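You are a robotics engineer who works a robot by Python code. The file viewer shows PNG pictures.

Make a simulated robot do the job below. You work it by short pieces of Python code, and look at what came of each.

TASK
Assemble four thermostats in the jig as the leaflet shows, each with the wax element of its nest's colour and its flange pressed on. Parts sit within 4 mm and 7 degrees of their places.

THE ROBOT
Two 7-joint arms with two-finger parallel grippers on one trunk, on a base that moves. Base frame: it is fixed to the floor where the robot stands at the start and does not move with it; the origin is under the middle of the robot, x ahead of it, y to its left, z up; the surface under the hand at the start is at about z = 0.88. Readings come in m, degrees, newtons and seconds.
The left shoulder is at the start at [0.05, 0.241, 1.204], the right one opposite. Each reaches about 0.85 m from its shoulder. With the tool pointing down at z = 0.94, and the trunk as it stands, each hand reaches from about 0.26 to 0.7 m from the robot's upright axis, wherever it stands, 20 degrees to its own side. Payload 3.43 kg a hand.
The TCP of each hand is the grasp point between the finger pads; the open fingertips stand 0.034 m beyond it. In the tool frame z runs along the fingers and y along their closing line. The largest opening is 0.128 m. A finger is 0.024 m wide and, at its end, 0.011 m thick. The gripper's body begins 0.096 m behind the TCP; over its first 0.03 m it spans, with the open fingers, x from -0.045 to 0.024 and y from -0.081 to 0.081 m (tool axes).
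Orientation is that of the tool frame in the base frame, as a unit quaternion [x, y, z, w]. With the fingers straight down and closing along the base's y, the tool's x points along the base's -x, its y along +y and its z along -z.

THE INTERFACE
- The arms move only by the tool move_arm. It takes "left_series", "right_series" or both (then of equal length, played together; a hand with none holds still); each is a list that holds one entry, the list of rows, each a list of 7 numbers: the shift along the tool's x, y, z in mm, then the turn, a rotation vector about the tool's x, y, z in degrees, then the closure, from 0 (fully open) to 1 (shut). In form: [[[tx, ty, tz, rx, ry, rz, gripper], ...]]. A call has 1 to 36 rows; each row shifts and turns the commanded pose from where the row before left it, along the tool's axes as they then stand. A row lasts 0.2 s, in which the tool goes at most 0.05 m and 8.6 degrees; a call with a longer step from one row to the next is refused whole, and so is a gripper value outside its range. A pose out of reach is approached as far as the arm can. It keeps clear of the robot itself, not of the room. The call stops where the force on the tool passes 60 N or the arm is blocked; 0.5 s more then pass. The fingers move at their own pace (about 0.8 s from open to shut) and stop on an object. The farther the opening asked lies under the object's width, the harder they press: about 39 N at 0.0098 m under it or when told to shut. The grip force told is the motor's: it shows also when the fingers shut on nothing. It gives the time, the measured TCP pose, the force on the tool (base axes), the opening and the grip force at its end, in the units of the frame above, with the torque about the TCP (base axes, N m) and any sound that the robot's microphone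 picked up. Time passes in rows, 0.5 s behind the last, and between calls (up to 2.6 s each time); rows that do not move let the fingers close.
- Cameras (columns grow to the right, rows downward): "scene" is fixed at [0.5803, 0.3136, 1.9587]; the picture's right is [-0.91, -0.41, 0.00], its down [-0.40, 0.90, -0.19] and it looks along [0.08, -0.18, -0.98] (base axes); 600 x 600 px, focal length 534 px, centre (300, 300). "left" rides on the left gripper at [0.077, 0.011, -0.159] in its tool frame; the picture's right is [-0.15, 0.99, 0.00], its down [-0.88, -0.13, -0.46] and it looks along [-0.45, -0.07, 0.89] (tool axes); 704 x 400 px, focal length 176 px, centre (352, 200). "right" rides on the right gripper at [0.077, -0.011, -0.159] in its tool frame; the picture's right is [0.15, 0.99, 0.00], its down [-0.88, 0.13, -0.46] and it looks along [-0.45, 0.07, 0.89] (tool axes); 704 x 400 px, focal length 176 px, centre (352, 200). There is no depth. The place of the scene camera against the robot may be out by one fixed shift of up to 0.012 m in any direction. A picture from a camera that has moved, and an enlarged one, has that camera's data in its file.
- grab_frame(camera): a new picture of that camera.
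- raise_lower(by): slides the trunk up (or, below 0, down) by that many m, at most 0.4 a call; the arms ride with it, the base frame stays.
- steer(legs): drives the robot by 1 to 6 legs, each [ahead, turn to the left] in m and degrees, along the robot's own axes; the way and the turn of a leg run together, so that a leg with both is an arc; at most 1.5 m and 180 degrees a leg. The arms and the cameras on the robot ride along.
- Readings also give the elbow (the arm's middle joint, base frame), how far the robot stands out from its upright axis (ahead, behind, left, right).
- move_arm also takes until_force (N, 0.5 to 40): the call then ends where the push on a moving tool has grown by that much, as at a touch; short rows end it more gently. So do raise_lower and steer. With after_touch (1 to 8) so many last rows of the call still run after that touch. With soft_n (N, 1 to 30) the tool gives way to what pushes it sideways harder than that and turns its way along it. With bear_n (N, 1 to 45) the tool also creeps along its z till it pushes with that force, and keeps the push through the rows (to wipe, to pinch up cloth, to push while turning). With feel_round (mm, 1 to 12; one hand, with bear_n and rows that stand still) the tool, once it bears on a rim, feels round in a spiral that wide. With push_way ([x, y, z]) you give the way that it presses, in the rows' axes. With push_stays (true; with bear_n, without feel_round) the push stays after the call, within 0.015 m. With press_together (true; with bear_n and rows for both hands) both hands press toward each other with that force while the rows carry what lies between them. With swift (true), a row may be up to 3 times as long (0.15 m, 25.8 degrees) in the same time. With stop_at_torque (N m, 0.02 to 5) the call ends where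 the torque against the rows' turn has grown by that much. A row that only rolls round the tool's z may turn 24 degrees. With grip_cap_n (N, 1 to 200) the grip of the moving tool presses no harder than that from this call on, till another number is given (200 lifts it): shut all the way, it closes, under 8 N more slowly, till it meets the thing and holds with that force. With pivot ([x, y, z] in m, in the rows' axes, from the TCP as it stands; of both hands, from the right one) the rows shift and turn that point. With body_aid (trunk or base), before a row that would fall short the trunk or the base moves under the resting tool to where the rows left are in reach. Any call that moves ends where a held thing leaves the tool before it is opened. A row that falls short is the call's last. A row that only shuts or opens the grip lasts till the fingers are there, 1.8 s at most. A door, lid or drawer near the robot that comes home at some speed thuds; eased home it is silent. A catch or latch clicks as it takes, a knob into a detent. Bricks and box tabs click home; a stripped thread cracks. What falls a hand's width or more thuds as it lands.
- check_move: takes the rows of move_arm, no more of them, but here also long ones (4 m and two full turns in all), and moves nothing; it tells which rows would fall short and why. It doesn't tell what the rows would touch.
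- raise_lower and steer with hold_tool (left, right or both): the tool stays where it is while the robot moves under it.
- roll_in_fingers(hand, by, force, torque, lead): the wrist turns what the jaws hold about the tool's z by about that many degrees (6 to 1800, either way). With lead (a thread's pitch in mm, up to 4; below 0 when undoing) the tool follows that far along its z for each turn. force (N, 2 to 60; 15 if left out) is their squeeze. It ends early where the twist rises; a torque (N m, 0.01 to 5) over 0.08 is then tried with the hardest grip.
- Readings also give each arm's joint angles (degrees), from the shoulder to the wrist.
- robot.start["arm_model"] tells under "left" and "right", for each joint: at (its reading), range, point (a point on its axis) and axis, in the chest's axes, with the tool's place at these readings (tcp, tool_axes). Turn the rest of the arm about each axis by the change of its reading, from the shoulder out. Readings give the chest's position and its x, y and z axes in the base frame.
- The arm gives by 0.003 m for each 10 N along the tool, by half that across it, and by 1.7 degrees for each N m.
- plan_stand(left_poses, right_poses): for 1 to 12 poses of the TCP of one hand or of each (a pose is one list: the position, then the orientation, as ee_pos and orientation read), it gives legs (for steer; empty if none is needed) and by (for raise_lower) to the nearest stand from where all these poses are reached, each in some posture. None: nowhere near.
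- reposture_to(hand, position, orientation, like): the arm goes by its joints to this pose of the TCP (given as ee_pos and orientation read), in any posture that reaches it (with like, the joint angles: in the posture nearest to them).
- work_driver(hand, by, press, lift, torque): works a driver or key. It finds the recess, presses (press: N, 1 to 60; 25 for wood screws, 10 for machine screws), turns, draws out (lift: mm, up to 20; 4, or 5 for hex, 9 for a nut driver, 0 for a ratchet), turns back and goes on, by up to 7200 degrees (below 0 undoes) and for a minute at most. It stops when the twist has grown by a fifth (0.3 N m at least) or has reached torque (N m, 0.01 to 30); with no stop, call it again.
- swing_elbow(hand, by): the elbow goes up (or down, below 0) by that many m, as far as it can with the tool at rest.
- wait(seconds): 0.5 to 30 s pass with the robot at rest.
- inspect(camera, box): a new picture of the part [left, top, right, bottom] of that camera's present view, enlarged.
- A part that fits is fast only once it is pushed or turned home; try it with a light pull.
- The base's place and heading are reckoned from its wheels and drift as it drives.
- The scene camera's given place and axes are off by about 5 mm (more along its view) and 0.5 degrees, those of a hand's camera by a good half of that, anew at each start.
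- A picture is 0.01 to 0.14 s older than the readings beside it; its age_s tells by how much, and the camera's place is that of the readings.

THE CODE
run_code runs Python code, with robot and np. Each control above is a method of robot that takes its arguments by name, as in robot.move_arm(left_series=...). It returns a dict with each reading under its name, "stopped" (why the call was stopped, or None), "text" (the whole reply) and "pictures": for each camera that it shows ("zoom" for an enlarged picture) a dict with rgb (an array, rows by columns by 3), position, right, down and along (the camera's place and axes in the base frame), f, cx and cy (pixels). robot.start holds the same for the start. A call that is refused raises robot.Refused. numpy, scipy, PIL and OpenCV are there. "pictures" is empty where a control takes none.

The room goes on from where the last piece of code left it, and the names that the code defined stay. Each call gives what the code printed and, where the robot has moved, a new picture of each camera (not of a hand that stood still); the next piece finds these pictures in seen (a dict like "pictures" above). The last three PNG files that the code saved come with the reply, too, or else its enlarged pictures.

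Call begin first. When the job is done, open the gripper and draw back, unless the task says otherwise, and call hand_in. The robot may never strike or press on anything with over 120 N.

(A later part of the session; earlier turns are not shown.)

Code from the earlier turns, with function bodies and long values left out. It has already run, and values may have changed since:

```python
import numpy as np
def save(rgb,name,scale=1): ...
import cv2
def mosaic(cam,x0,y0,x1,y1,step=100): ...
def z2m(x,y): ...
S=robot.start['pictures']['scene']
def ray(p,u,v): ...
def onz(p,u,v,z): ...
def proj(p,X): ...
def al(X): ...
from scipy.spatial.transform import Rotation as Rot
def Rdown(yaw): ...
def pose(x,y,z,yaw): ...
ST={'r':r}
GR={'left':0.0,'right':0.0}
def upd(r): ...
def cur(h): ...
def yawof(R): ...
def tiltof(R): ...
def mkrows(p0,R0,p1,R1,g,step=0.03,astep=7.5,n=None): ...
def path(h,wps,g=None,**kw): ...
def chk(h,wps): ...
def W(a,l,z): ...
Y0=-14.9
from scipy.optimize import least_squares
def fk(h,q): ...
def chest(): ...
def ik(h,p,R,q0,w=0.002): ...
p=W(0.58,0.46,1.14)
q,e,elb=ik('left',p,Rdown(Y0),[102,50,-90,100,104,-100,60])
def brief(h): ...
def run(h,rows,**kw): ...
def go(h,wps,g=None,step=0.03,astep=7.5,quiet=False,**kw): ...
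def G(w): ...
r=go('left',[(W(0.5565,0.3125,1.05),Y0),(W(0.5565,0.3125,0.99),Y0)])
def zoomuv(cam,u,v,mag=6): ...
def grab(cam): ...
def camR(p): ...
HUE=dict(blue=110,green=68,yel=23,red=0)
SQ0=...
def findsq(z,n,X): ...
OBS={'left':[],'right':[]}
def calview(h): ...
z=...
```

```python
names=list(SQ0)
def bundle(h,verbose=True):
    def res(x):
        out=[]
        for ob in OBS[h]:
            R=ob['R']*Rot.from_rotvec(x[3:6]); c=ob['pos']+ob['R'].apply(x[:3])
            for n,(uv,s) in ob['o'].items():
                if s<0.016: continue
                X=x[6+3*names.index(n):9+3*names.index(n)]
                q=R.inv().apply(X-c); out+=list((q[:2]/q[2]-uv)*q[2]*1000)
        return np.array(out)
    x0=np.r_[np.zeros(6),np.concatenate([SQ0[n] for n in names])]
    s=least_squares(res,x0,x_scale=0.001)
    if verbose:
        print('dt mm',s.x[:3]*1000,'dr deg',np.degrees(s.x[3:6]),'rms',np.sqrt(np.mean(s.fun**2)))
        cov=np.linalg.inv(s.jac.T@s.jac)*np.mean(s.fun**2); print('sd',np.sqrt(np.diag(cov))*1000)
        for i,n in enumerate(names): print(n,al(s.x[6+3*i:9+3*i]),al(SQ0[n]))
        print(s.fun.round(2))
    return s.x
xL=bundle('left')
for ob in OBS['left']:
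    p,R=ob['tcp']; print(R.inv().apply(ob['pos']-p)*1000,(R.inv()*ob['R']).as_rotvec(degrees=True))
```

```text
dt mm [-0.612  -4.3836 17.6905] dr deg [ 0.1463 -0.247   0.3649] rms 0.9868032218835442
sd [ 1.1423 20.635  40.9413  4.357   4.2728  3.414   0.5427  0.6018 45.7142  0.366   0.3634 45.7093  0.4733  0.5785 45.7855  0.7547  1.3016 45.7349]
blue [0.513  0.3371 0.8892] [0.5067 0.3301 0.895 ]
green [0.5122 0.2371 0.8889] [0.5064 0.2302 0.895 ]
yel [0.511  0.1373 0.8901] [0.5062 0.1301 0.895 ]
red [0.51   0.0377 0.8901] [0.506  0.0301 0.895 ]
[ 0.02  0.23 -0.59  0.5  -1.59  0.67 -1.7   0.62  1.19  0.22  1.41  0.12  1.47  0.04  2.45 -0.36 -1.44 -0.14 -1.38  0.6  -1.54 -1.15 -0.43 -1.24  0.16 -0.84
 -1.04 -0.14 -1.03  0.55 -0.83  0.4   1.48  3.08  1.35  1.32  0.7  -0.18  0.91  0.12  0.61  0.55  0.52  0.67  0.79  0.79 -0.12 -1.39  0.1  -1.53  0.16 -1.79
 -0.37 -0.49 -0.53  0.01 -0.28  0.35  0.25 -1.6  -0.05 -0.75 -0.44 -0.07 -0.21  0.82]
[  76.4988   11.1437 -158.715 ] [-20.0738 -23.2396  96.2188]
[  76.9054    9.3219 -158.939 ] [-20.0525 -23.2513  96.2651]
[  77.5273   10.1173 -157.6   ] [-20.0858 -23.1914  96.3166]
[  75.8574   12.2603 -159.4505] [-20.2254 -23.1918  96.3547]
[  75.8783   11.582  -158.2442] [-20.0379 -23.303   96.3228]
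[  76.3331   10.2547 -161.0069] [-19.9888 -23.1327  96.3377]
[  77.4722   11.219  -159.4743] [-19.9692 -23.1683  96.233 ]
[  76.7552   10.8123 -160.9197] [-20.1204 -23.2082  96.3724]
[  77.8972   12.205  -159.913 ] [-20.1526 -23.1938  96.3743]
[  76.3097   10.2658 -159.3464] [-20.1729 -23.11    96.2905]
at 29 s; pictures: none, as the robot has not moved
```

```python
for i in range(4):
    r=upd(robot.wait(seconds=0.5)); p,R=cur('left'); g=robot.grab_frame(camera='left'); c=g['pictures']['left']
    print(r['t'],p,R.as_quat(),c['position'],R.inv().apply(c['position']-p)*1000,r['left_joint angles'],r['chest position'])
print(g.keys(),g['text'])
for i in range(5):
    r=run('left',[[0,0,0,0,0,0,0]]); p,R=cur('left'); c=grab('left')
    z=zoomuv('left',352,130); f=findsq(z,'green',SQ0['green'])
    c0=r['pictures'].get('left')
    print(r['t'],p,R.as_quat(),c['position'],None if c0 is None else c0['position'],R.inv().apply(c['position']-p)*1000,r['left_joint angles'],f[0]*300)
```

```text
29.9 [0.5942 0.0994 1.0487] [-0.1301  0.9915  0.001  -0.001 ] [0.5177 0.09   1.2084] [  76.6113   11.0074 -159.5439] [125.2, 29.0, -110.0, 121.5, 116.1, -73.9, 112.7] [0.2481, 0.0982, 1.2032]
30.4 [0.5942 0.0994 1.0487] [-0.1301  0.9915  0.001  -0.001 ] [0.5177 0.0899 1.2083] [  76.6369   10.9105 -159.444 ] [125.2, 29.0, -110.0, 121.5, 116.1, -73.9, 112.7] [0.2481, 0.0981, 1.2032]
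30.9 [0.5942 0.0994 1.0487] [-0.1301  0.9915  0.001  -0.001 ] [0.5177 0.0899 1.2083] [  76.6369   10.9105 -159.444 ] [125.2, 29.0, -110.0, 121.5, 116.1, -73.9, 112.7] [0.2481, 0.0981, 1.2032]
31.4 [0.5942 0.0994 1.0487] [-0.1301  0.9915  0.001  -0.001 ] [0.5177 0.0899 1.2083] [  76.6369   10.9105 -159.444 ] [125.2, 29.0, -110.0, 121.5, 116.1, -73.9, 112.7] [0.2481, 0.0981, 1.2032]
dict_keys(['stopped', 'text', 'taken', 'pictures']) taken
31.7 [0.5942 0.0994 1.0487] [-0.1301  0.9915  0.001  -0.001 ] [0.5177 0.0899 1.2083] None [  76.6369   10.9105 -159.444 ] [125.2, 29.0, -110.0, 121.5, 116.1, -73.9, 112.7] [   3.6516 -110.47  ]
32.0 [0.5942 0.0994 1.0487] [-0.131   0.9914  0.001  -0.001 ] [0.5177 0.0899 1.2083] None [  76.6154   11.0622 -159.4439] [125.2, 29.0, -110.0, 121.5, 116.1, -73.9, 112.7] [   3.6321 -110.5064]
32.3 [0.5942 0.0994 1.0487] [-0.131   0.9914  0.001  -0.001 ] [0.5177 0.0899 1.2083] None [  76.6154   11.0622 -159.4439] [125.2, 29.0, -110.0, 121.5, 116.1, -73.9, 112.7] [   3.6382 -110.4991]
32.6 [0.5942 0.0994 1.0487] [-0.131   0.9914  0.001  -0.001 ] [0.5177 0.0899 1.2083] None [  76.6154   11.0622 -159.4439] [125.2, 29.0, -110.0, 121.5, 116.1, -73.9, 112.7] [   3.6258 -110.5137]
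32.9 [0.5942 0.0994 1.0487] [-0.131   0.9914  0.001  -0.001 ] [0.5177 0.0899 1.2083] None [  76.6154   11.0622 -159.4439] [125.2, 29.0, -110.0, 121.5, 116.1, -73.9, 112.7] [   3.631  -110.4759]
at 33 s; pictures: scene, 151_zoom.png, 154_zoom.png, 157_zoom.png
```

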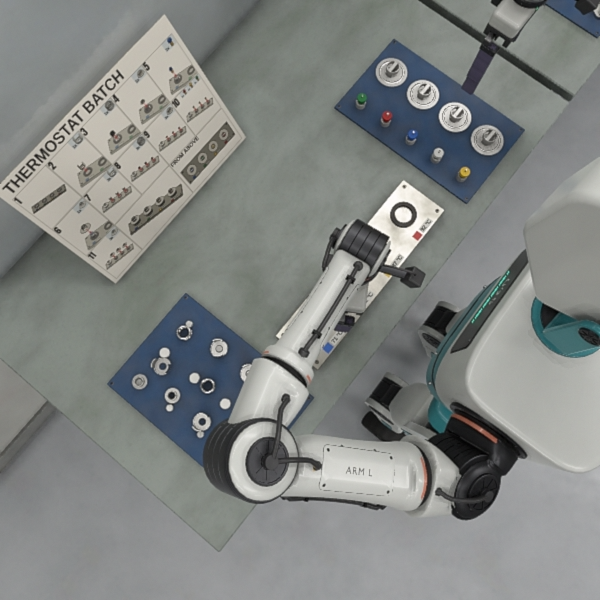

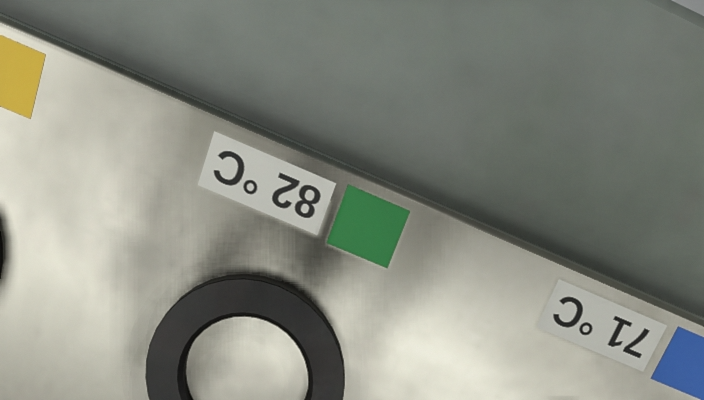

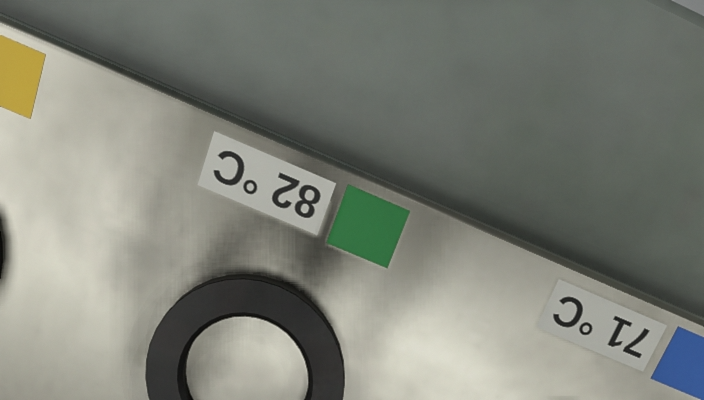

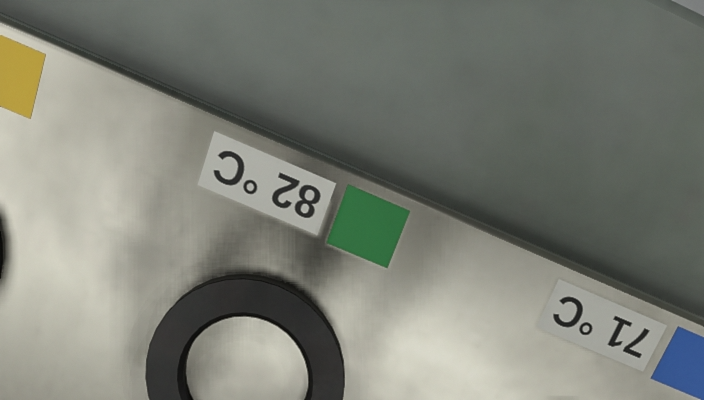

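```python
print(OBS['left'][-1]['o']['green'][0]*300)
def mv(h,rows,**kw):
    return run(h,rows,**kw)
for d in ([20,0,0],[-20,0,0],[0,20,0],[0,-20,0],[0.5,0,0],[-0.5,0,0],[0,0.5,0],[0,-0.5,0],[0,0,30],[0,0,-30]):
    r=run('left',[d+[0,0,0,0]]); out=[]
    for k in range(3):
        z=zoomuv('left',352,130); f=findsq(z,'green',SQ0['green']); out.append((f[0]*300).round(2)); out.append(al(cur('left')[0])*1000)
        if k<2: upd(robot.wait(seconds=0.5))
    print(d,*out)
save(z['rgb'],'a.png',0.3)
```

```text
[   3.8957 -110.5839]
[20, 0, 0] [  5.85 -90.18] [ 531.838  240.127 1050.8  ] [  5.76 -90.33] [ 532.1022  240.3008 1050.8   ] [  5.74 -90.33] [ 532.1022  240.3008 1050.8   ]
[-20, 0, 0] [   2.95 -110.61] [ 548.244   250.8046 1050.4   ] [   3.16 -110.44] [ 548.0056  250.5341 1050.5   ] [   3.23 -110.4 ] [ 548.0056  250.5341 1050.5   ]
[0, 20, 0] [ -16.72 -107.65] [ 539.1633  265.8764 1050.2   ] [ -16.21 -107.67] [ 539.2404  265.5864 1050.2   ] [ -16.11 -107.53] [ 539.118   265.6574 1050.1   ]
[0, -20, 0] [   3.77 -110.69] [ 548.7716  249.5997 1049.4   ] [   4.13 -110.68] [ 548.6235  249.7673 1049.4   ] [   3.96 -110.78] [ 548.7202  249.793  1049.4   ]
[0.5, 0, 0] [   4.   -110.77] [ 548.7202  249.793  1049.4   ] [   3.97 -110.78] [ 548.7202  249.793  1049.4   ] [   3.97 -110.77] [ 548.7202  249.793  1049.4   ]
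[-0.5, 0, 0] [   3.95 -111.09] [ 550.981   249.4632 1049.7   ] [   3.65 -111.87] [ 550.9553  249.5598 1049.6   ] [   3.67 -111.85] [ 550.9553  249.5598 1049.7   ]
[0, 0.5, 0] [   3.22 -111.53] [ 549.8993  250.4172 1049.5   ] [   2.6  -111.54] [ 549.9959  250.4429 1049.6   ] [   2.66 -111.54] [ 550.0217  250.3462 1049.6   ]
[0, -0.5, 0] [   2.64 -111.52] [ 550.0217  250.3462 1049.6   ] [   2.62 -111.5 ] [ 550.0217  250.3462 1049.6   ] [   2.64 -111.51] [ 550.0217  250.3462 1049.6   ]
[0, 0, 30] [   5.35 -107.44] [ 549.4729  248.1306 1018.7   ] [   5.29 -106.94] [ 550.059   247.8726 1018.8   ] [   5.16 -106.81] [ 550.059   247.8726 1018.8   ]
[0, 0, -30] [   4.16 -111.37] [ 549.9632  249.3993 1049.4   ] [   4.41 -112.27] [ 549.9889  249.3027 1048.9   ] [   4.45 -112.16] [ 549.7956  249.2513 1048.9   ]
at 48 s; pictures: scene, a.png
```

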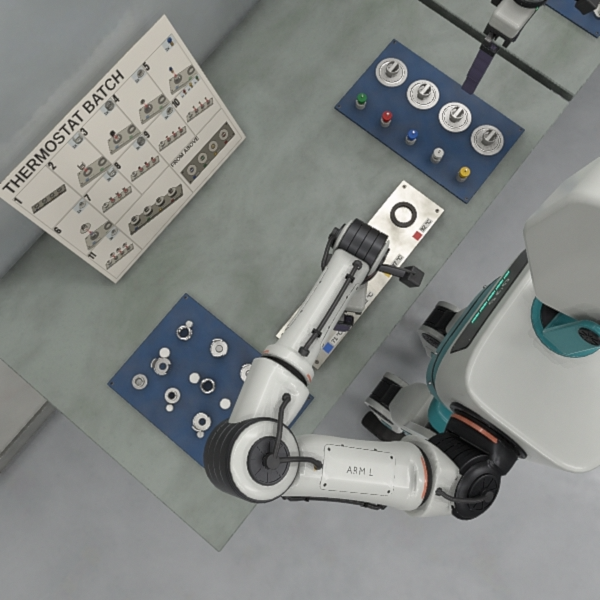

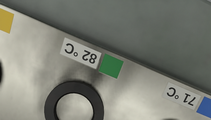

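```python
def settle(t=1.0): return upd(robot.wait(seconds=t))
def Rt(dy,rx=0,ry=0): return Rdown(Y0+dy)*Rot.from_euler('xy',[rx,ry],degrees=True)
OBS['left']=[]
views=[(.55,.25,1.0,30,0,0),(.55,.25,.99,0,0,20),(.55,.2,.99,0,0,-20),(.55,.22,1.0,0,20,0),(.55,.18,1.0,0,-20,0),(.55,.25,.96,0,0,0),(.55,.2,.96,-45,0,0),(.55,.2,.96,-88,0,0),(.55,.22,1.0,-88,0,20),(.55,.22,1.0,-88,20,0),(.55,.25,.96,-60,0,0),(.53,.28,1.03,0,0,0),(.55,.25,.96,45,0,0),(.55,.22,.96,88,0,0),(.55,.3,.96,88,0,0),(.55,.3,.96,0,0,0)]
for a,l,z,dy,rx,ry in views:
    t=chk('left',[(W(a,l,z),Rt(dy,rx,ry))])
    if 'every row' not in t: print('skip',t); continue
    go('left',[(W(a,l,z),Rt(dy,rx,ry))],quiet=True); settle(); calview('left')
xL=bundle('left')
save(np.zeros((8,8,3)),'a.png')
```

```text
{'blue': np.float64(13.6), 'green': np.float64(17.6), 'yel': np.float64(17.6), 'red': np.float64(17.6)} [0.5508 0.2497 1.0009] 29.96 0.16
{'blue': np.float64(18.0), 'green': np.float64(17.5), 'yel': np.float64(17.6), 'red': np.float64(17.9)} [0.5503 0.2507 0.9896] 0.09 19.74
{'blue': np.float64(17.6), 'green': np.float64(17.4), 'yel': np.float64(17.9), 'red': np.float64(17.8)} [0.5482 0.1991 0.9904] 0.09 19.85
{'blue': np.float64(17.4), 'green': np.float64(17.2), 'yel': np.float64(17.5), 'red': np.float64(17.9)} [0.5505 0.2205 0.9997] -0.19 19.96
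{'blue': np.float64(17.7), 'green': np.float64(17.1), 'yel': np.float64(18.2), 'red': np.float64(17.4)} [0.5488 0.1796 0.9997] 0.2 19.85
{'blue': np.float64(17.6), 'green': np.float64(17.7), 'yel': np.float64(17.8), 'red': np.float64(18.0)} [0.5514 0.2501 0.9591] -0.5 0.26
{'blue': np.float64(17.6), 'green': np.float64(17.6), 'yel': np.float64(16.6)} [0.5495 0.201  0.9618] -44.69 0.11
{'blue': np.float64(17.7), 'green': np.float64(17.7), 'yel': np.float64(17.7)} [0.5505 0.1989 0.961 ] -88.01 0.11
{'blue': np.float64(17.3), 'green': np.float64(17.7), 'yel': np.float64(17.6)} [0.5492 0.2211 1.0008] -87.9 20.04
{'blue': np.float64(17.7), 'green': np.float64(17.3), 'yel': np.float64(17.7)} [0.5521 0.2185 0.9993] -88.29 19.84
{'blue': np.float64(17.7), 'green': np.float64(17.0), 'yel': np.float64(18.1)} [0.549  0.2517 0.9584] -60.15 0.34
{'blue': np.float64(17.4), 'green': np.float64(16.9), 'yel': np.float64(17.6), 'red': np.float64(17.7)} [0.5301 0.2797 1.0307] -0.16 0.0
{'blue': np.float64(5.5), 'green': np.float64(17.8), 'yel': np.float64(17.8)} [0.5503 0.2494 0.9612] 45.17 0.41
{'blue': np.float64(17.7), 'green': np.float64(17.5), 'yel': np.float64(18.1)} [0.552  0.2207 0.9582] 88.07 0.26
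{'blue': np.float64(17.5), 'green': np.float64(17.8)} [0.5484 0.3001 0.9599] 88.23 0.16
{'blue': np.float64(18.0), 'green': np.float64(17.0), 'yel': np.float64(17.8), 'red': np.float64(17.9)} [0.5493 0.3004 0.9602] 0.08 0.46
dt mm [-1.0277  0.4967  9.9938] dr deg [ 0.4207 -0.2937  0.8084] rms 0.5135828017093453
sd [0.509  0.5717 0.4655 2.0125 1.9254 1.852  0.2324 0.3063 0.5711 0.1583 0.1502 0.5665 0.2398 0.2934 0.55   0.3903 0.6732 0.7454]
blue [0.5144 0.3373 0.8968] [0.5067 0.3301 0.895 ]
green [0.5123 0.237  0.8963] [0.5064 0.2302 0.895 ]
yel [0.5104 0.1365 0.8961] [0.5062 0.1301 0.895 ]
red [0.5085 0.0355 0.8953] [0.506  0.0301 0.895 ]
[ 0.39 -0.52  0.34 -0.51  0.65 -0.29 -1.17  0.4  -1.05  0.33 -0.53  0.26  0.3   0.24 -0.46  0.5  -0.28  0.29 -0.46  0.28 -0.98  0.24  0.53  0.68  0.58  0.45
  0.72  0.39  0.8   0.29  0.39 -0.04  0.44 -0.34  0.21 -0.4  -0.31 -0.43 -0.14 -0.01 -0.11  0.06  0.14  0.3   0.39  0.5  -0.55 -0.45 -0.42 -0.73 -1.45 -0.54
  0.19  0.15  0.31  0.22  0.38  0.2   0.58  0.11  0.54 -0.09  0.46 -0.08 -0.78  0.11 -0.59  0.5  -0.53  0.45  0.64 -1.07  0.73 -0.94  0.7  -1.06 -0.24 -0.49
  0.06 -0.43  0.28 -0.3   0.54 -0.06 -0.48  0.94 -0.22  1.13  0.28 -0.29  0.23 -0.47  0.2  -0.36  0.3   0.12  0.26  0.01  0.26  0.14 -0.32  0.13 -0.71  0.23
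 -1.04  0.26]
at 88 s; pictures: scene, left, a.png
```

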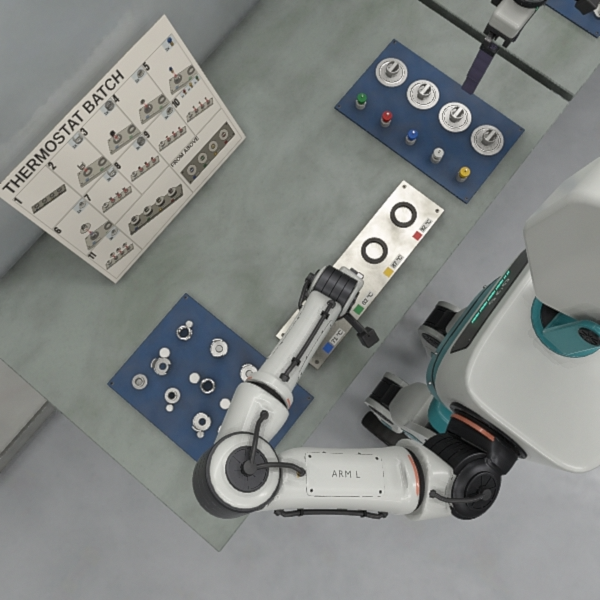

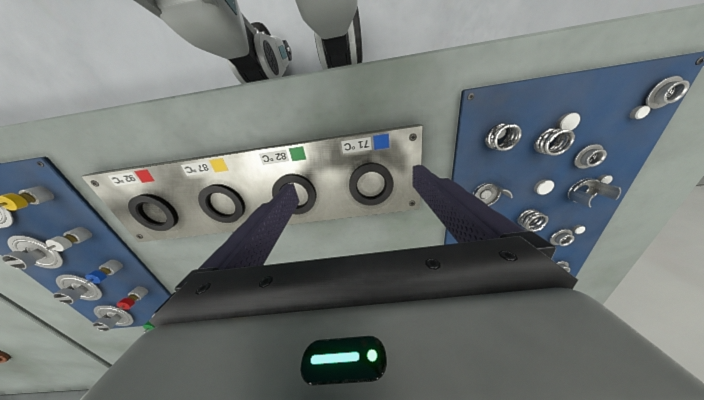

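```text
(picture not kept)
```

```python
def bundle2(h,usef=False):
    nv=len(OBS[h])
    def res(x):
        out=[]
        for i,ob in enumerate(OBS[h]):
            e=x[20+6*i:26+6*i]
            Rn=Rot.from_rotvec(e[3:])*ob['R']; tc=ob['tcp'][0]
            pos=tc+Rot.from_rotvec(e[3:]).apply(ob['pos']-tc)+e[:3]
            R=Rn*Rot.from_rotvec(x[3:6]); c=pos+Rn.apply(x[:3])
            for n,(uv,s) in ob['o'].items():
                if s<0.0167: continue
                X=x[6+3*names.index(n):9+3*names.index(n)]
                q=R.inv().apply(X-c); u=q[:2]/q[2]; u=u*(1+x[18]+x[19]*(u@u)); out+=list((u-uv)*q[2]*1000/0.1)
            out+=list(e[:3]/0.0005)+list(e[3:]/np.radians(0.12))
        out+=list(x[18:20]/(0.05 if usef else 1e-6))
        return np.array(out)
    x0=np.r_[np.zeros(6),np.concatenate([SQ0[n] for n in names]),0,0,np.zeros(6*nv)]
    s=least_squares(res,x0,x_scale=0.001)
    print('dt mm',s.x[:3]*1000,'dr deg',np.degrees(s.x[3:6]),'f,k',s.x[18:20],'chi2',np.sum(s.fun**2),'dof',len(s.fun)-len(x0))
    cov=np.linalg.inv(s.jac.T@s.jac); print('sd',np.sqrt(np.diag(cov))[:20]*1000)
    for i,n in enumerate(names): print(n,al(s.x[6+3*i:9+3*i]))
    E=s.x[20:].reshape(-1,6); print('view rms',E[:,:3].std(0)*1000,np.degrees(E[:,3:].std(0)))
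    return s.x
xf=bundle2('left',True); xL=bundle2('left')
# mean nominal camera in tool
def nominal(h):
    t=np.mean([ob['tcp'][1].inv().apply(ob['pos']-ob['tcp'][0]) for ob in OBS[h]],0)
    R=Rot.concatenate([ob['tcp'][1].inv()*ob['R'] for ob in OBS[h]]).mean(); return t,R
print(nominal('left')[0]*1000,nominal('left')[1].as_matrix().T)
go('left',[(W(.5625,.3195,0.975),Y0)],g=G(0.045)); run('left',[[0,0,0,0,0,0,G(0.045)]]); settle(); print(brief('left'))
z=zoomuv('left',352,185); save(z['rgb'],'a.png',2)
```

```text
dt mm [-0.8682 -0.0661  8.9846] dr deg [ 0.3352 -0.2704  0.5621] f,k [0.0067 0.0028] chi2 52.45651548542034 dof 86
sd [0.4833 0.5327 1.037  1.6549 2.1722 2.7715 0.3449 0.4269 0.7527 0.2012 0.1928 0.7123 0.3814 0.4046 0.7405 0.6637 0.8266 0.8898 3.6862 1.5877]
blue [0.514  0.337  0.8964]
green [0.5124 0.2368 0.8961]
yel [0.5109 0.1365 0.896 ]
red [0.5094 0.0361 0.8956]
view rms [0.4209 0.4353 0.4393] [0.0504 0.044  0.0441]
dt mm [-1.0341  0.0161 10.1543] dr deg [ 0.3478 -0.221   0.5252] f,k [0. 0.] chi2 56.915130526471955 dof 86
sd [0.4742 0.4954 0.8447 1.5009 2.1287 2.7498 0.3422 0.3985 0.7494 0.1959 0.192  0.7058 0.3751 0.3817 0.7369 0.6553 0.783  0.893  0.001  0.001 ]
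blue [0.5138 0.3372 0.8962]
green [0.5123 0.2368 0.8959]
yel [0.5109 0.1363 0.8958]
red [0.5094 0.0355 0.8956]
view rms [0.4196 0.4587 0.4686] [0.0509 0.0431 0.0469]
[  76.8038   10.879  -158.5225] [[-0.1464  0.9892  0.    ]
 [-0.8805 -0.1303 -0.4557]
 [-0.4508 -0.0668  0.8901]]
left: al=[0.5611 0.3166 0.9746] yaw=-0.03 tilt=0.49 F=[0.3, 0.1, 0.1] T=[-0.02, -0.01, 0.01] open=0.0455 gf=0.0 stop=None | left joints allow a turn about the tool's z of: [250.0, -100.0]
left: al=[0.561  0.3162 0.9747] yaw=-0.16 tilt=0.49 F=[0.2, 0.6, -0.5] T=[0.01, 0.02, 0.02] open=0.0455 gf=0.1 stop=None
at 91 s; pictures: scene, left, a.png
```

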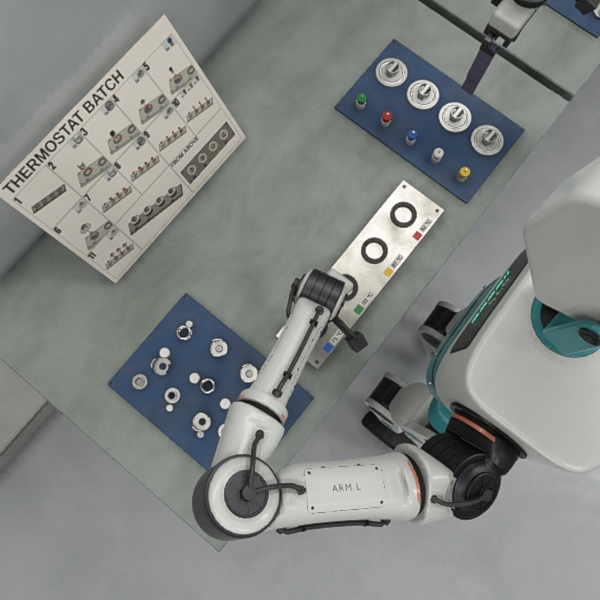

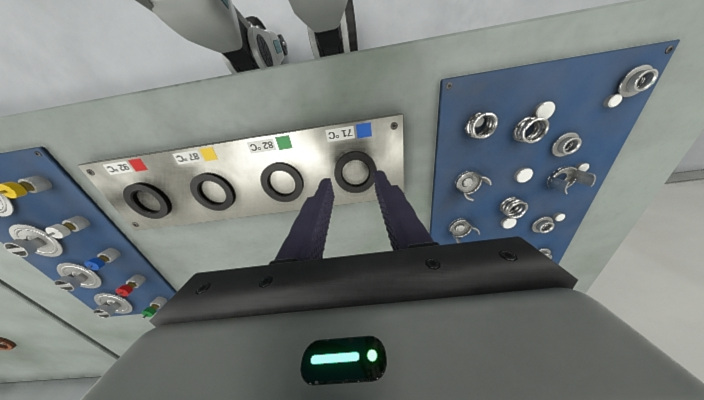

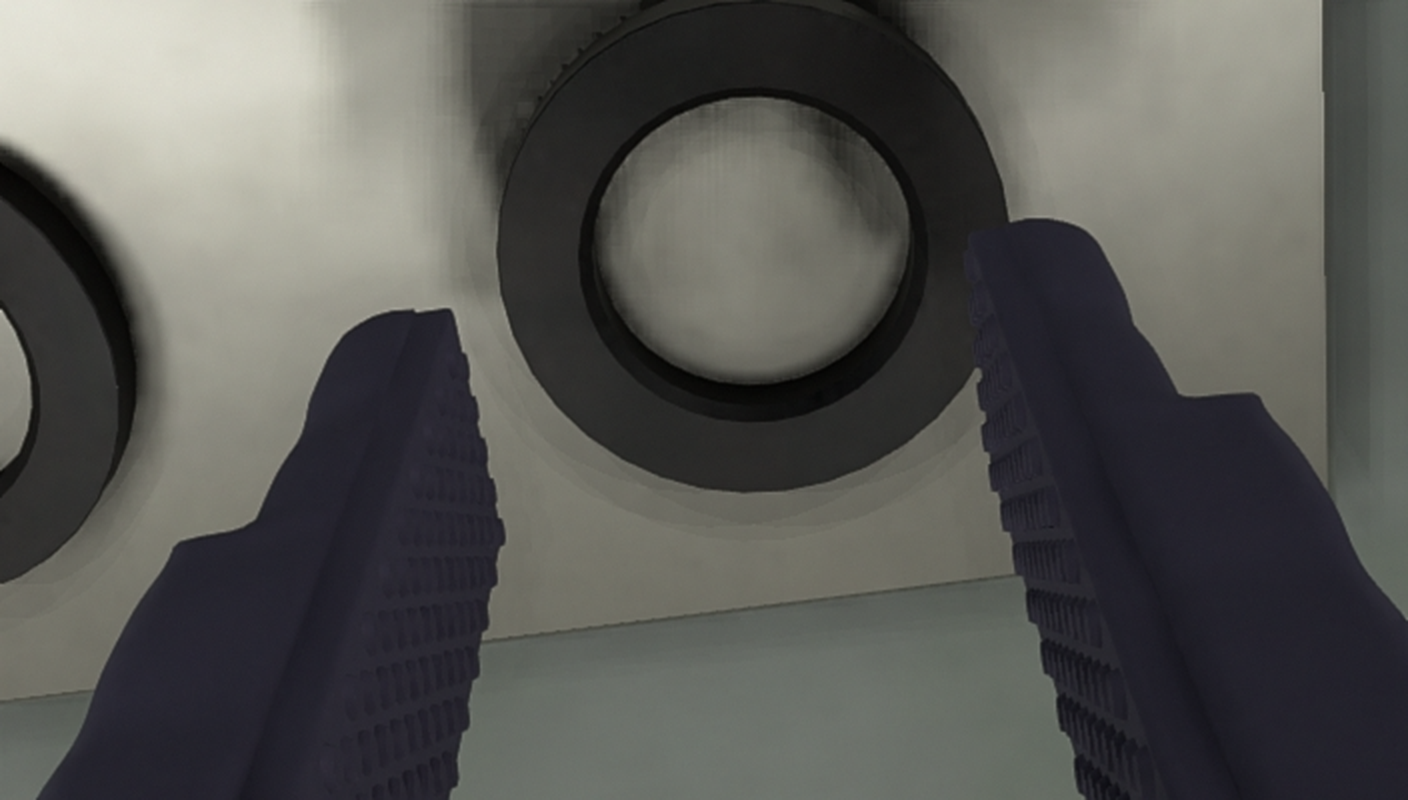

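```python
CAL={'left':xL[:6].copy()}
NOM={'left':nominal('left')}
def fix(p,h):
    R=camR(p); x=CAL[h]; R2=R*Rot.from_rotvec(x[3:6]); M=R2.as_matrix()
    q=dict(p); q['position']=np.array(p['position'])+R.apply(x[:3]); q['right'],q['down'],q['along']=M[:,0],M[:,1],M[:,2]
    t,Rn=NOM[h]; Rt_=R*Rn.inv(); q['toolR']=Rt_; q['toolp']=np.array(p['position'])-Rt_.apply(t)
    q['rgb']=np.ascontiguousarray(p['rgb']).astype(np.uint8)
    return q
def look(h,X,mag=6):
    p=fix(grab(h),h); return fix(zoomuv(h,*proj(p,X),mag),h)
def circ(c,r,n=90,R=None,a0=0,a1=360):
    t=np.radians(np.linspace(a0,a1,n,endpoint=(a1-a0<360))); P=np.stack([r*np.cos(t),r*np.sin(t),0*t],1)
    if R is not None: P=R.apply(P)
    return P+c
def overlay(z,curves,sc=3,crop=None,gamma=0.75):
    im=cv2.resize((255*(z['rgb']/255.)**gamma).astype(np.uint8),None,fx=sc,fy=sc,interpolation=cv2.INTER_CUBIC)
    cols=[(255,0,0),(0,255,0),(0,160,255),(255,255,0),(255,0,255),(0,255,255)]
    for i,P in enumerate(curves):
        for u in proj(z,P)*sc: cv2.circle(im,(int(round(u[0]-.5)),int(round(u[1]-.5))),1,cols[i%6],-1)
    if crop is not None:
        X,hw=crop; u=(proj(z,X)*sc).astype(int); hw=int(hw*sc)
        im=cv2.copyMakeBorder(im,hw,hw,hw,hw,cv2.BORDER_CONSTANT); im=im[max(u[1],0):max(u[1],0)+2*hw,max(u[0],0):max(u[0],0)+2*hw]
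    return im
OFF=W(0.0068,0.0068,0)
PX=dict(f1=(713,352),f2=(893,502),f3=(375,458),f4=(612,792),s1=(505,257),s2=(648,575),s3=(1071,648),s4=(922,768),v1=(238,550),v2=(434,633),v3=(755,849),v4=(802,1095))
P0={n:onz(S,100+u/6,290+v/6,0.888)+OFF for n,(u,v) in PX.items()}
for n in P0: print(n,al(P0[n]))
V={}
def views(h,n,X,specs,g):
    ims=[]
    for (da,dl,z,dy) in specs:
        go(h,[(X*[1,1,0]+W(da,dl,z),Y0+dy)],g=g,quiet=True); settle()
        zz=look(h,X+[0,0,0.01]); V.setdefault(n,[]).append(zz); ims.append(overlay(zz,[],2,(X+[0,0,0.01],170)))
    return np.hstack(ims)
a=views('left','f2',P0['f2'],[(0,0,.975,0),(0.04,0,.975,80),(0,0.03,.975,-80)],0)
save(a,'a.png')
a=views('left','s3',P0['s3'],[(0,0,.975,-80),(0.0,0,.965,0),(0,-0.03,.965,60)],0)
save(a,'b.png')
a=views('left','v3',P0['v3'],[(0,0,.965,60),(0.0,0,.965,0),(0,-0.03,.965,-70)],0)
save(a,'c.png')
```

```text
f1 [0.6835 0.475  0.888 ]
f2 [0.6045 0.4754 0.888 ]
f3 [0.7481 0.5723 0.888 ]
f4 [0.6158 0.6049 0.888 ]
s1 [0.7588 0.4945 0.888 ]
s2 [0.6523 0.5445 0.888 ]
s3 [0.5284 0.4753 0.888 ]
s4 [0.5419 0.5356 0.888 ]
v1 [0.7633 0.6234 0.888 ]
v2 [0.6948 0.603  0.888 ]
v3 [0.5677 0.5894 0.888 ]
v4 [0.5063 0.6384 0.888 ]
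at 120 s; pictures: scene, left
```

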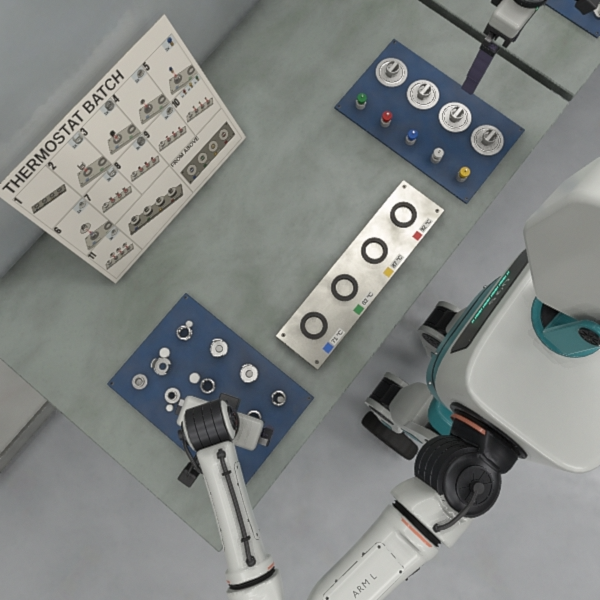

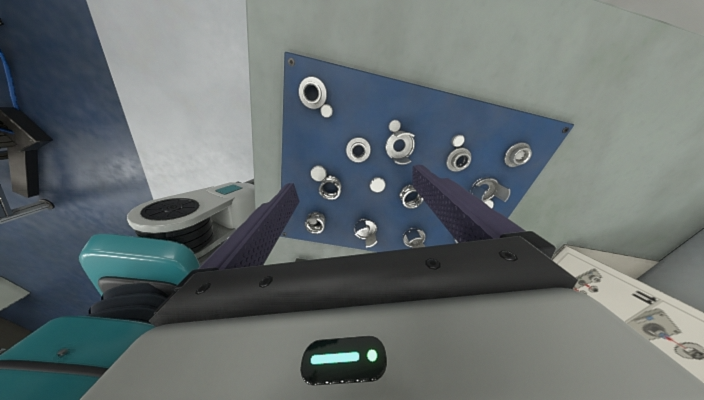

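View /workdir/runs/start0/a.png

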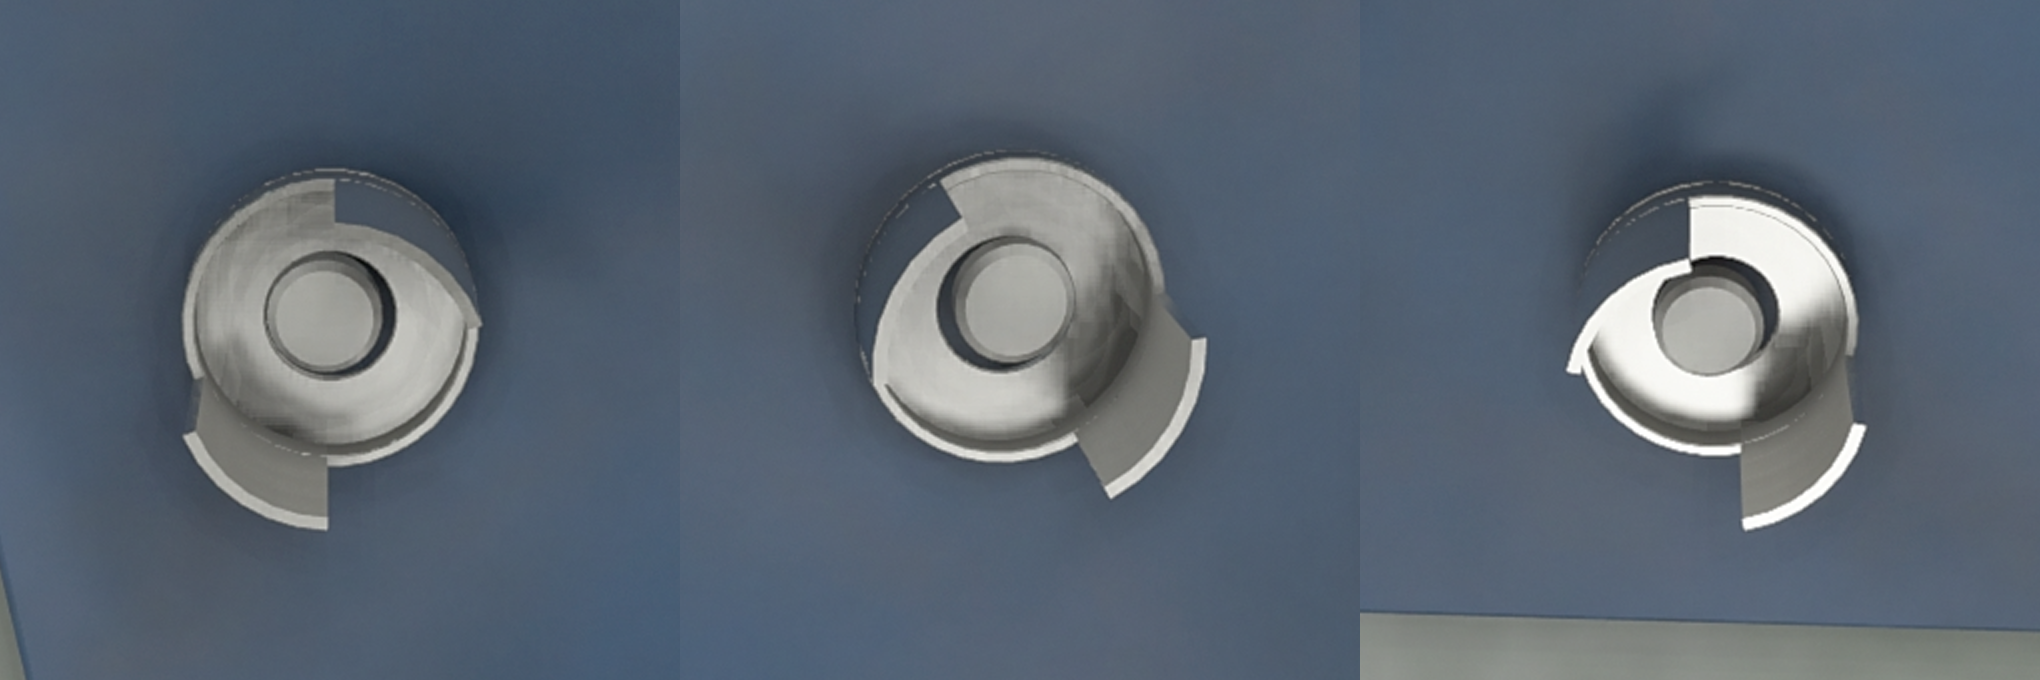

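View /workdir/runs/start0/b.png

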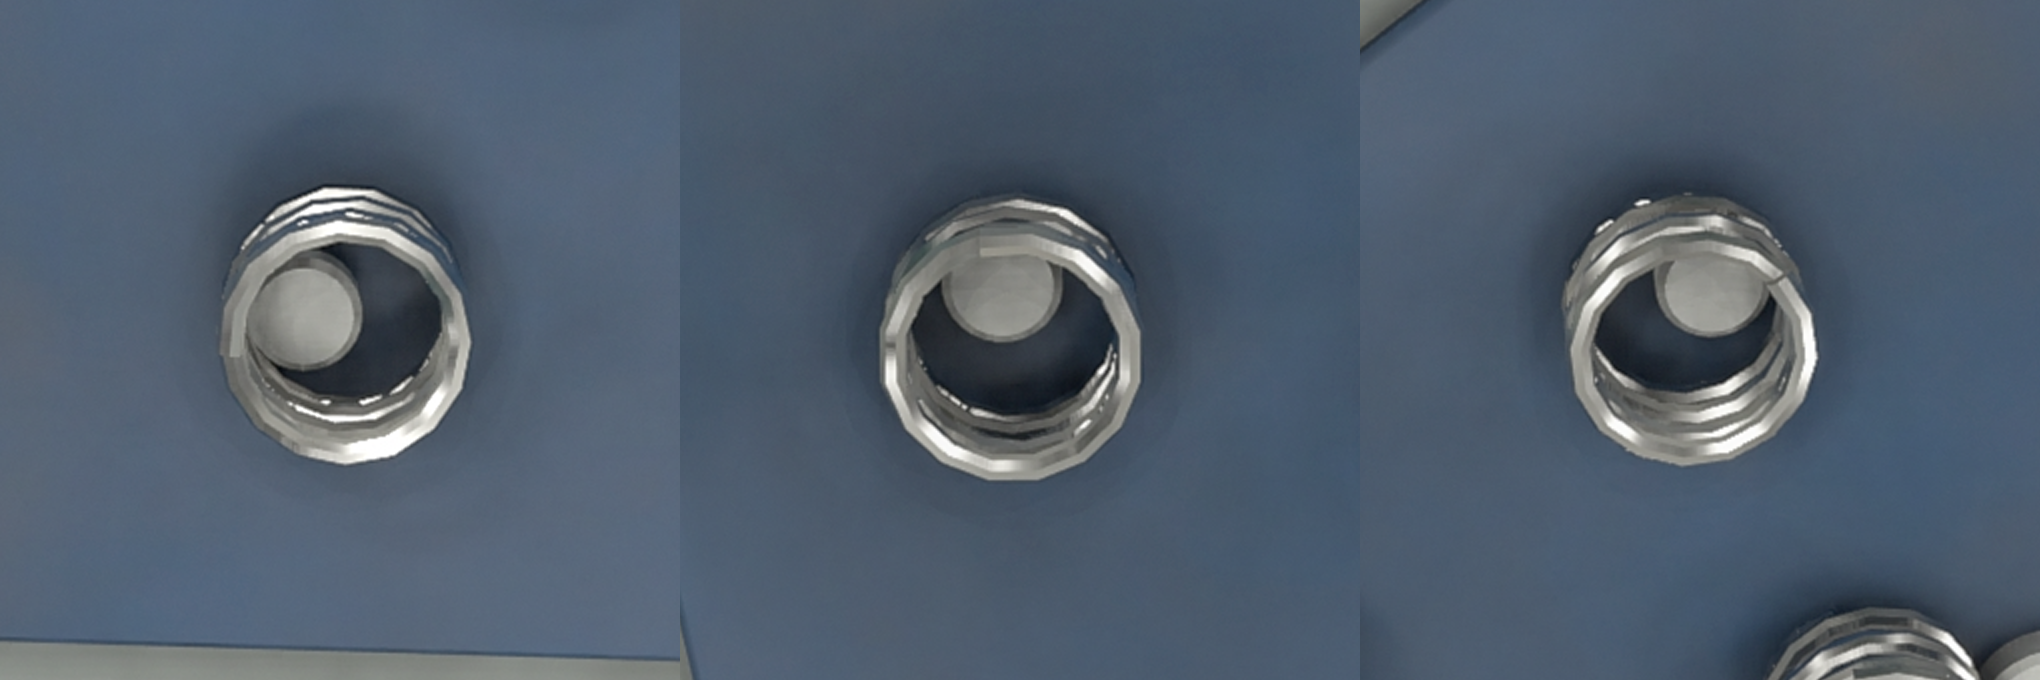

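View /workdir/runs/start0/c.png

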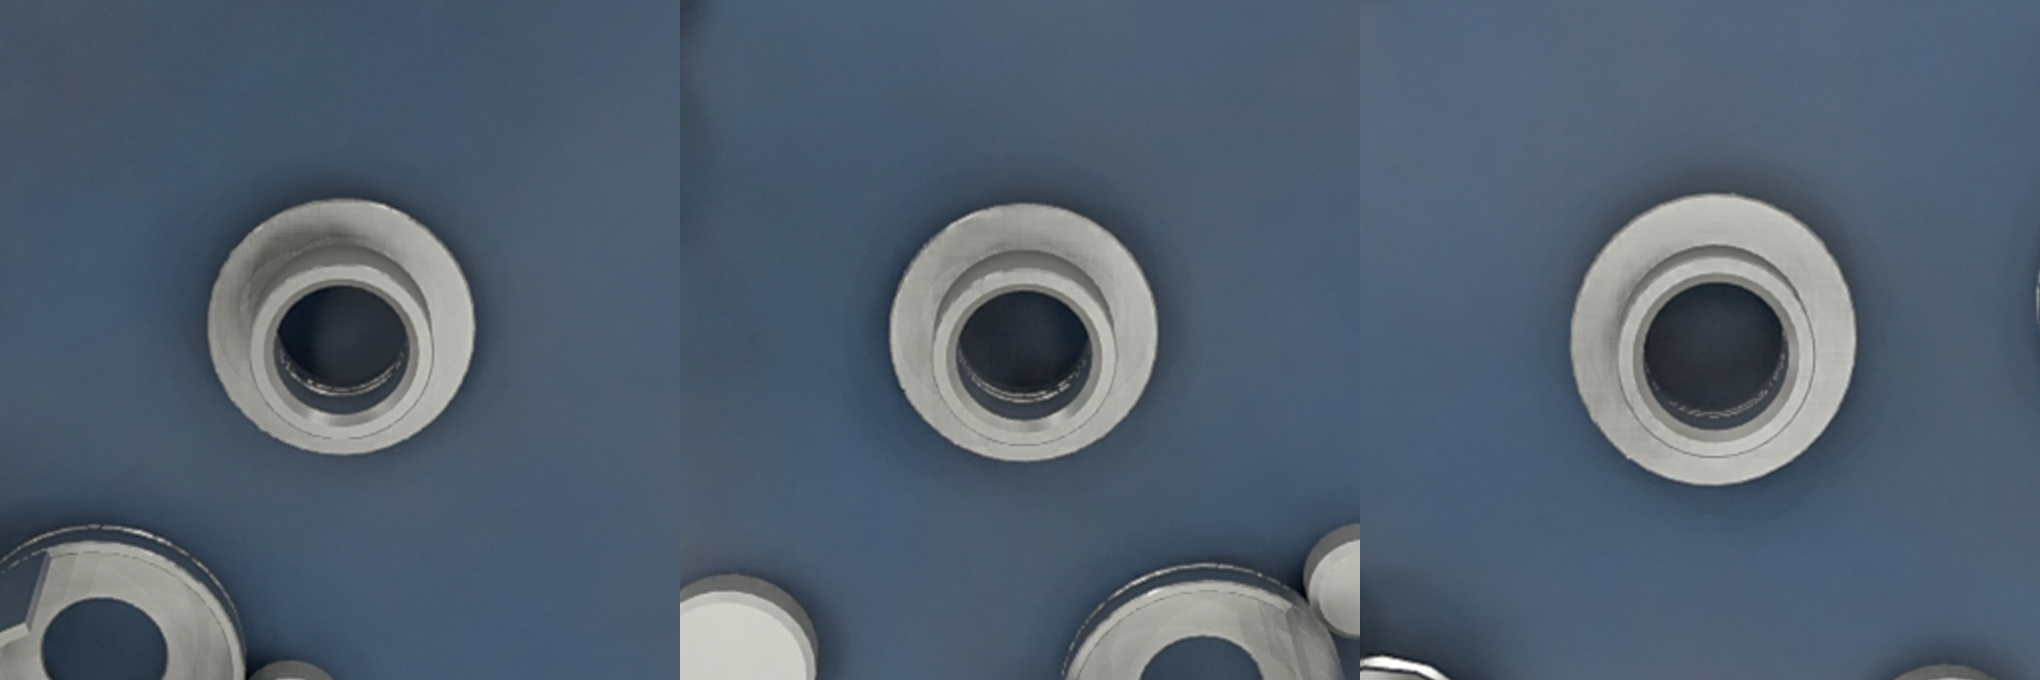

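```python
def uncrop(z,X,pts,sc=2,hw=170,off=0):
    u=(proj(z,X)*sc).astype(int); return (np.array(pts,float)-[off,0]-hw*sc+u+0.5)/sc
def cfit(zs,ptsl,x0):
    def res(x):
        o=[]
        for z,pts in zip(zs,ptsl):
            for u,v in pts: o.append((np.linalg.norm(onz(z,u,v,x[2])[:2]-x[:2])-x[3])*1000)
        return o
    s=least_squares(res,x0,x_scale=.001); print(al(s.x[:3]),'r',round(s.x[3]*1000,2),'rms',np.std(s.fun).round(2)); return s.x
def man(n,X,ptsl,r,z):
    return cfit(V[n],[uncrop(zz,X+[0,0,.01],p,off=680*i) for i,(zz,p) in enumerate(zip(V[n],ptsl))],[X[0],X[1],z,r])
X=P0['f2']
print('leg top'); man('f2',X,[[(184,436),(328,530),(335,222),(482,325)],[(1206,338),(1110,498),(962,217),(876,386)],[(1865,426),(1744,530),(1690,259),(1567,371)]],.017,.91)
print('rim top'); man('f2',X,[[(183,320),(330,179),(330,466),(465,380),(194,378)],[(1020,155),(1165,292),(1000,462),(941,180),(1078,443)],[(1720,197),(1857,320),(1715,456),(1690,199),(1600,400)]],.017,.89)
print('hole'); man('f2',X,[[(264,315),(396,315),(330,250),(330,379)],[(936,304),(1076,304),(1005,235),(1005,372)],[(1652,315),(1779,315),(1716,256),(1716,377)]],.007,.89)
X=P0['s3']
print('spring top outer'); man('s3',X,[[(220,345),(470,342),(345,464),(345,220)],[(880,355),(1141,355),(1010,480),(1010,235)],[(1570,350),(1817,350),(1690,464),(1700,232)]],.014,.9)
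X=P0['v3']
print('valve disc'); man('v3',X,[[(208,327),(475,325),(341,199),(341,454)],[(890,332),(1158,332),(1024,204),(1024,461)],[(1571,340),(1857,340),(1714,194),(1714,485)]],.015,.89)
print('valve hub'); man('v3',X,[[(251,352),(433,352),(342,265),(342,439)],[(934,357),(1116,357),(1025,270),(1025,444)],[(1619,355),(1815,355),(1716,256),(1716,457)]],.01,.9)
print('valve cham'); man('v3',X,[[(265,352),(420,352),(342,279),(342,427)],[(947,357),(1103,357),(1025,283),(1025,431)],[(1633,355),(1800,355),(1716,270),(1716,443)]],.008,.9)
print('valve bore'); man('v3',X,[[(276,350),(409,350),(342,286),(342,413)],[(957,355),(1092,355),(1025,290),(1025,420)],[(1645,355),(1788,355),(1716,282),(1716,430)]],.008,.9)
go('left',[(W(0.6,0.40,0.96),Y0)],quiet=True); settle()
z=look('left',W(0.58,0.57,0.89),5); save(overlay(z,[],2.5),'a.png')
z=look('left',W(0.5625,0.15,0.89),5); save(overlay(z,[],2.5),'b.png')
```

```text
leg top
[0.6051 0.4743 0.912 ] r 17.02 rms 0.69
rim top
[0.6051 0.4742 0.8917] r 17.06 rms 0.58
hole
[0.6051 0.4741 0.8878] r 7.84 rms 0.74
spring top outer
[0.5293 0.4748 0.9006] r 13.87 rms 0.52
valve disc
[0.5685 0.5894 0.8947] r 14.5 rms 0.62
valve hub
[0.5685 0.5894 0.9023] r 9.63 rms 0.64
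valve cham
[0.5684 0.5895 0.9024] r 8.23 rms 0.62
valve bore
[0.5684 0.5894 0.9014] r 7.12 rms 0.65
at 123 s; pictures: scene, left, a.png, b.png
```

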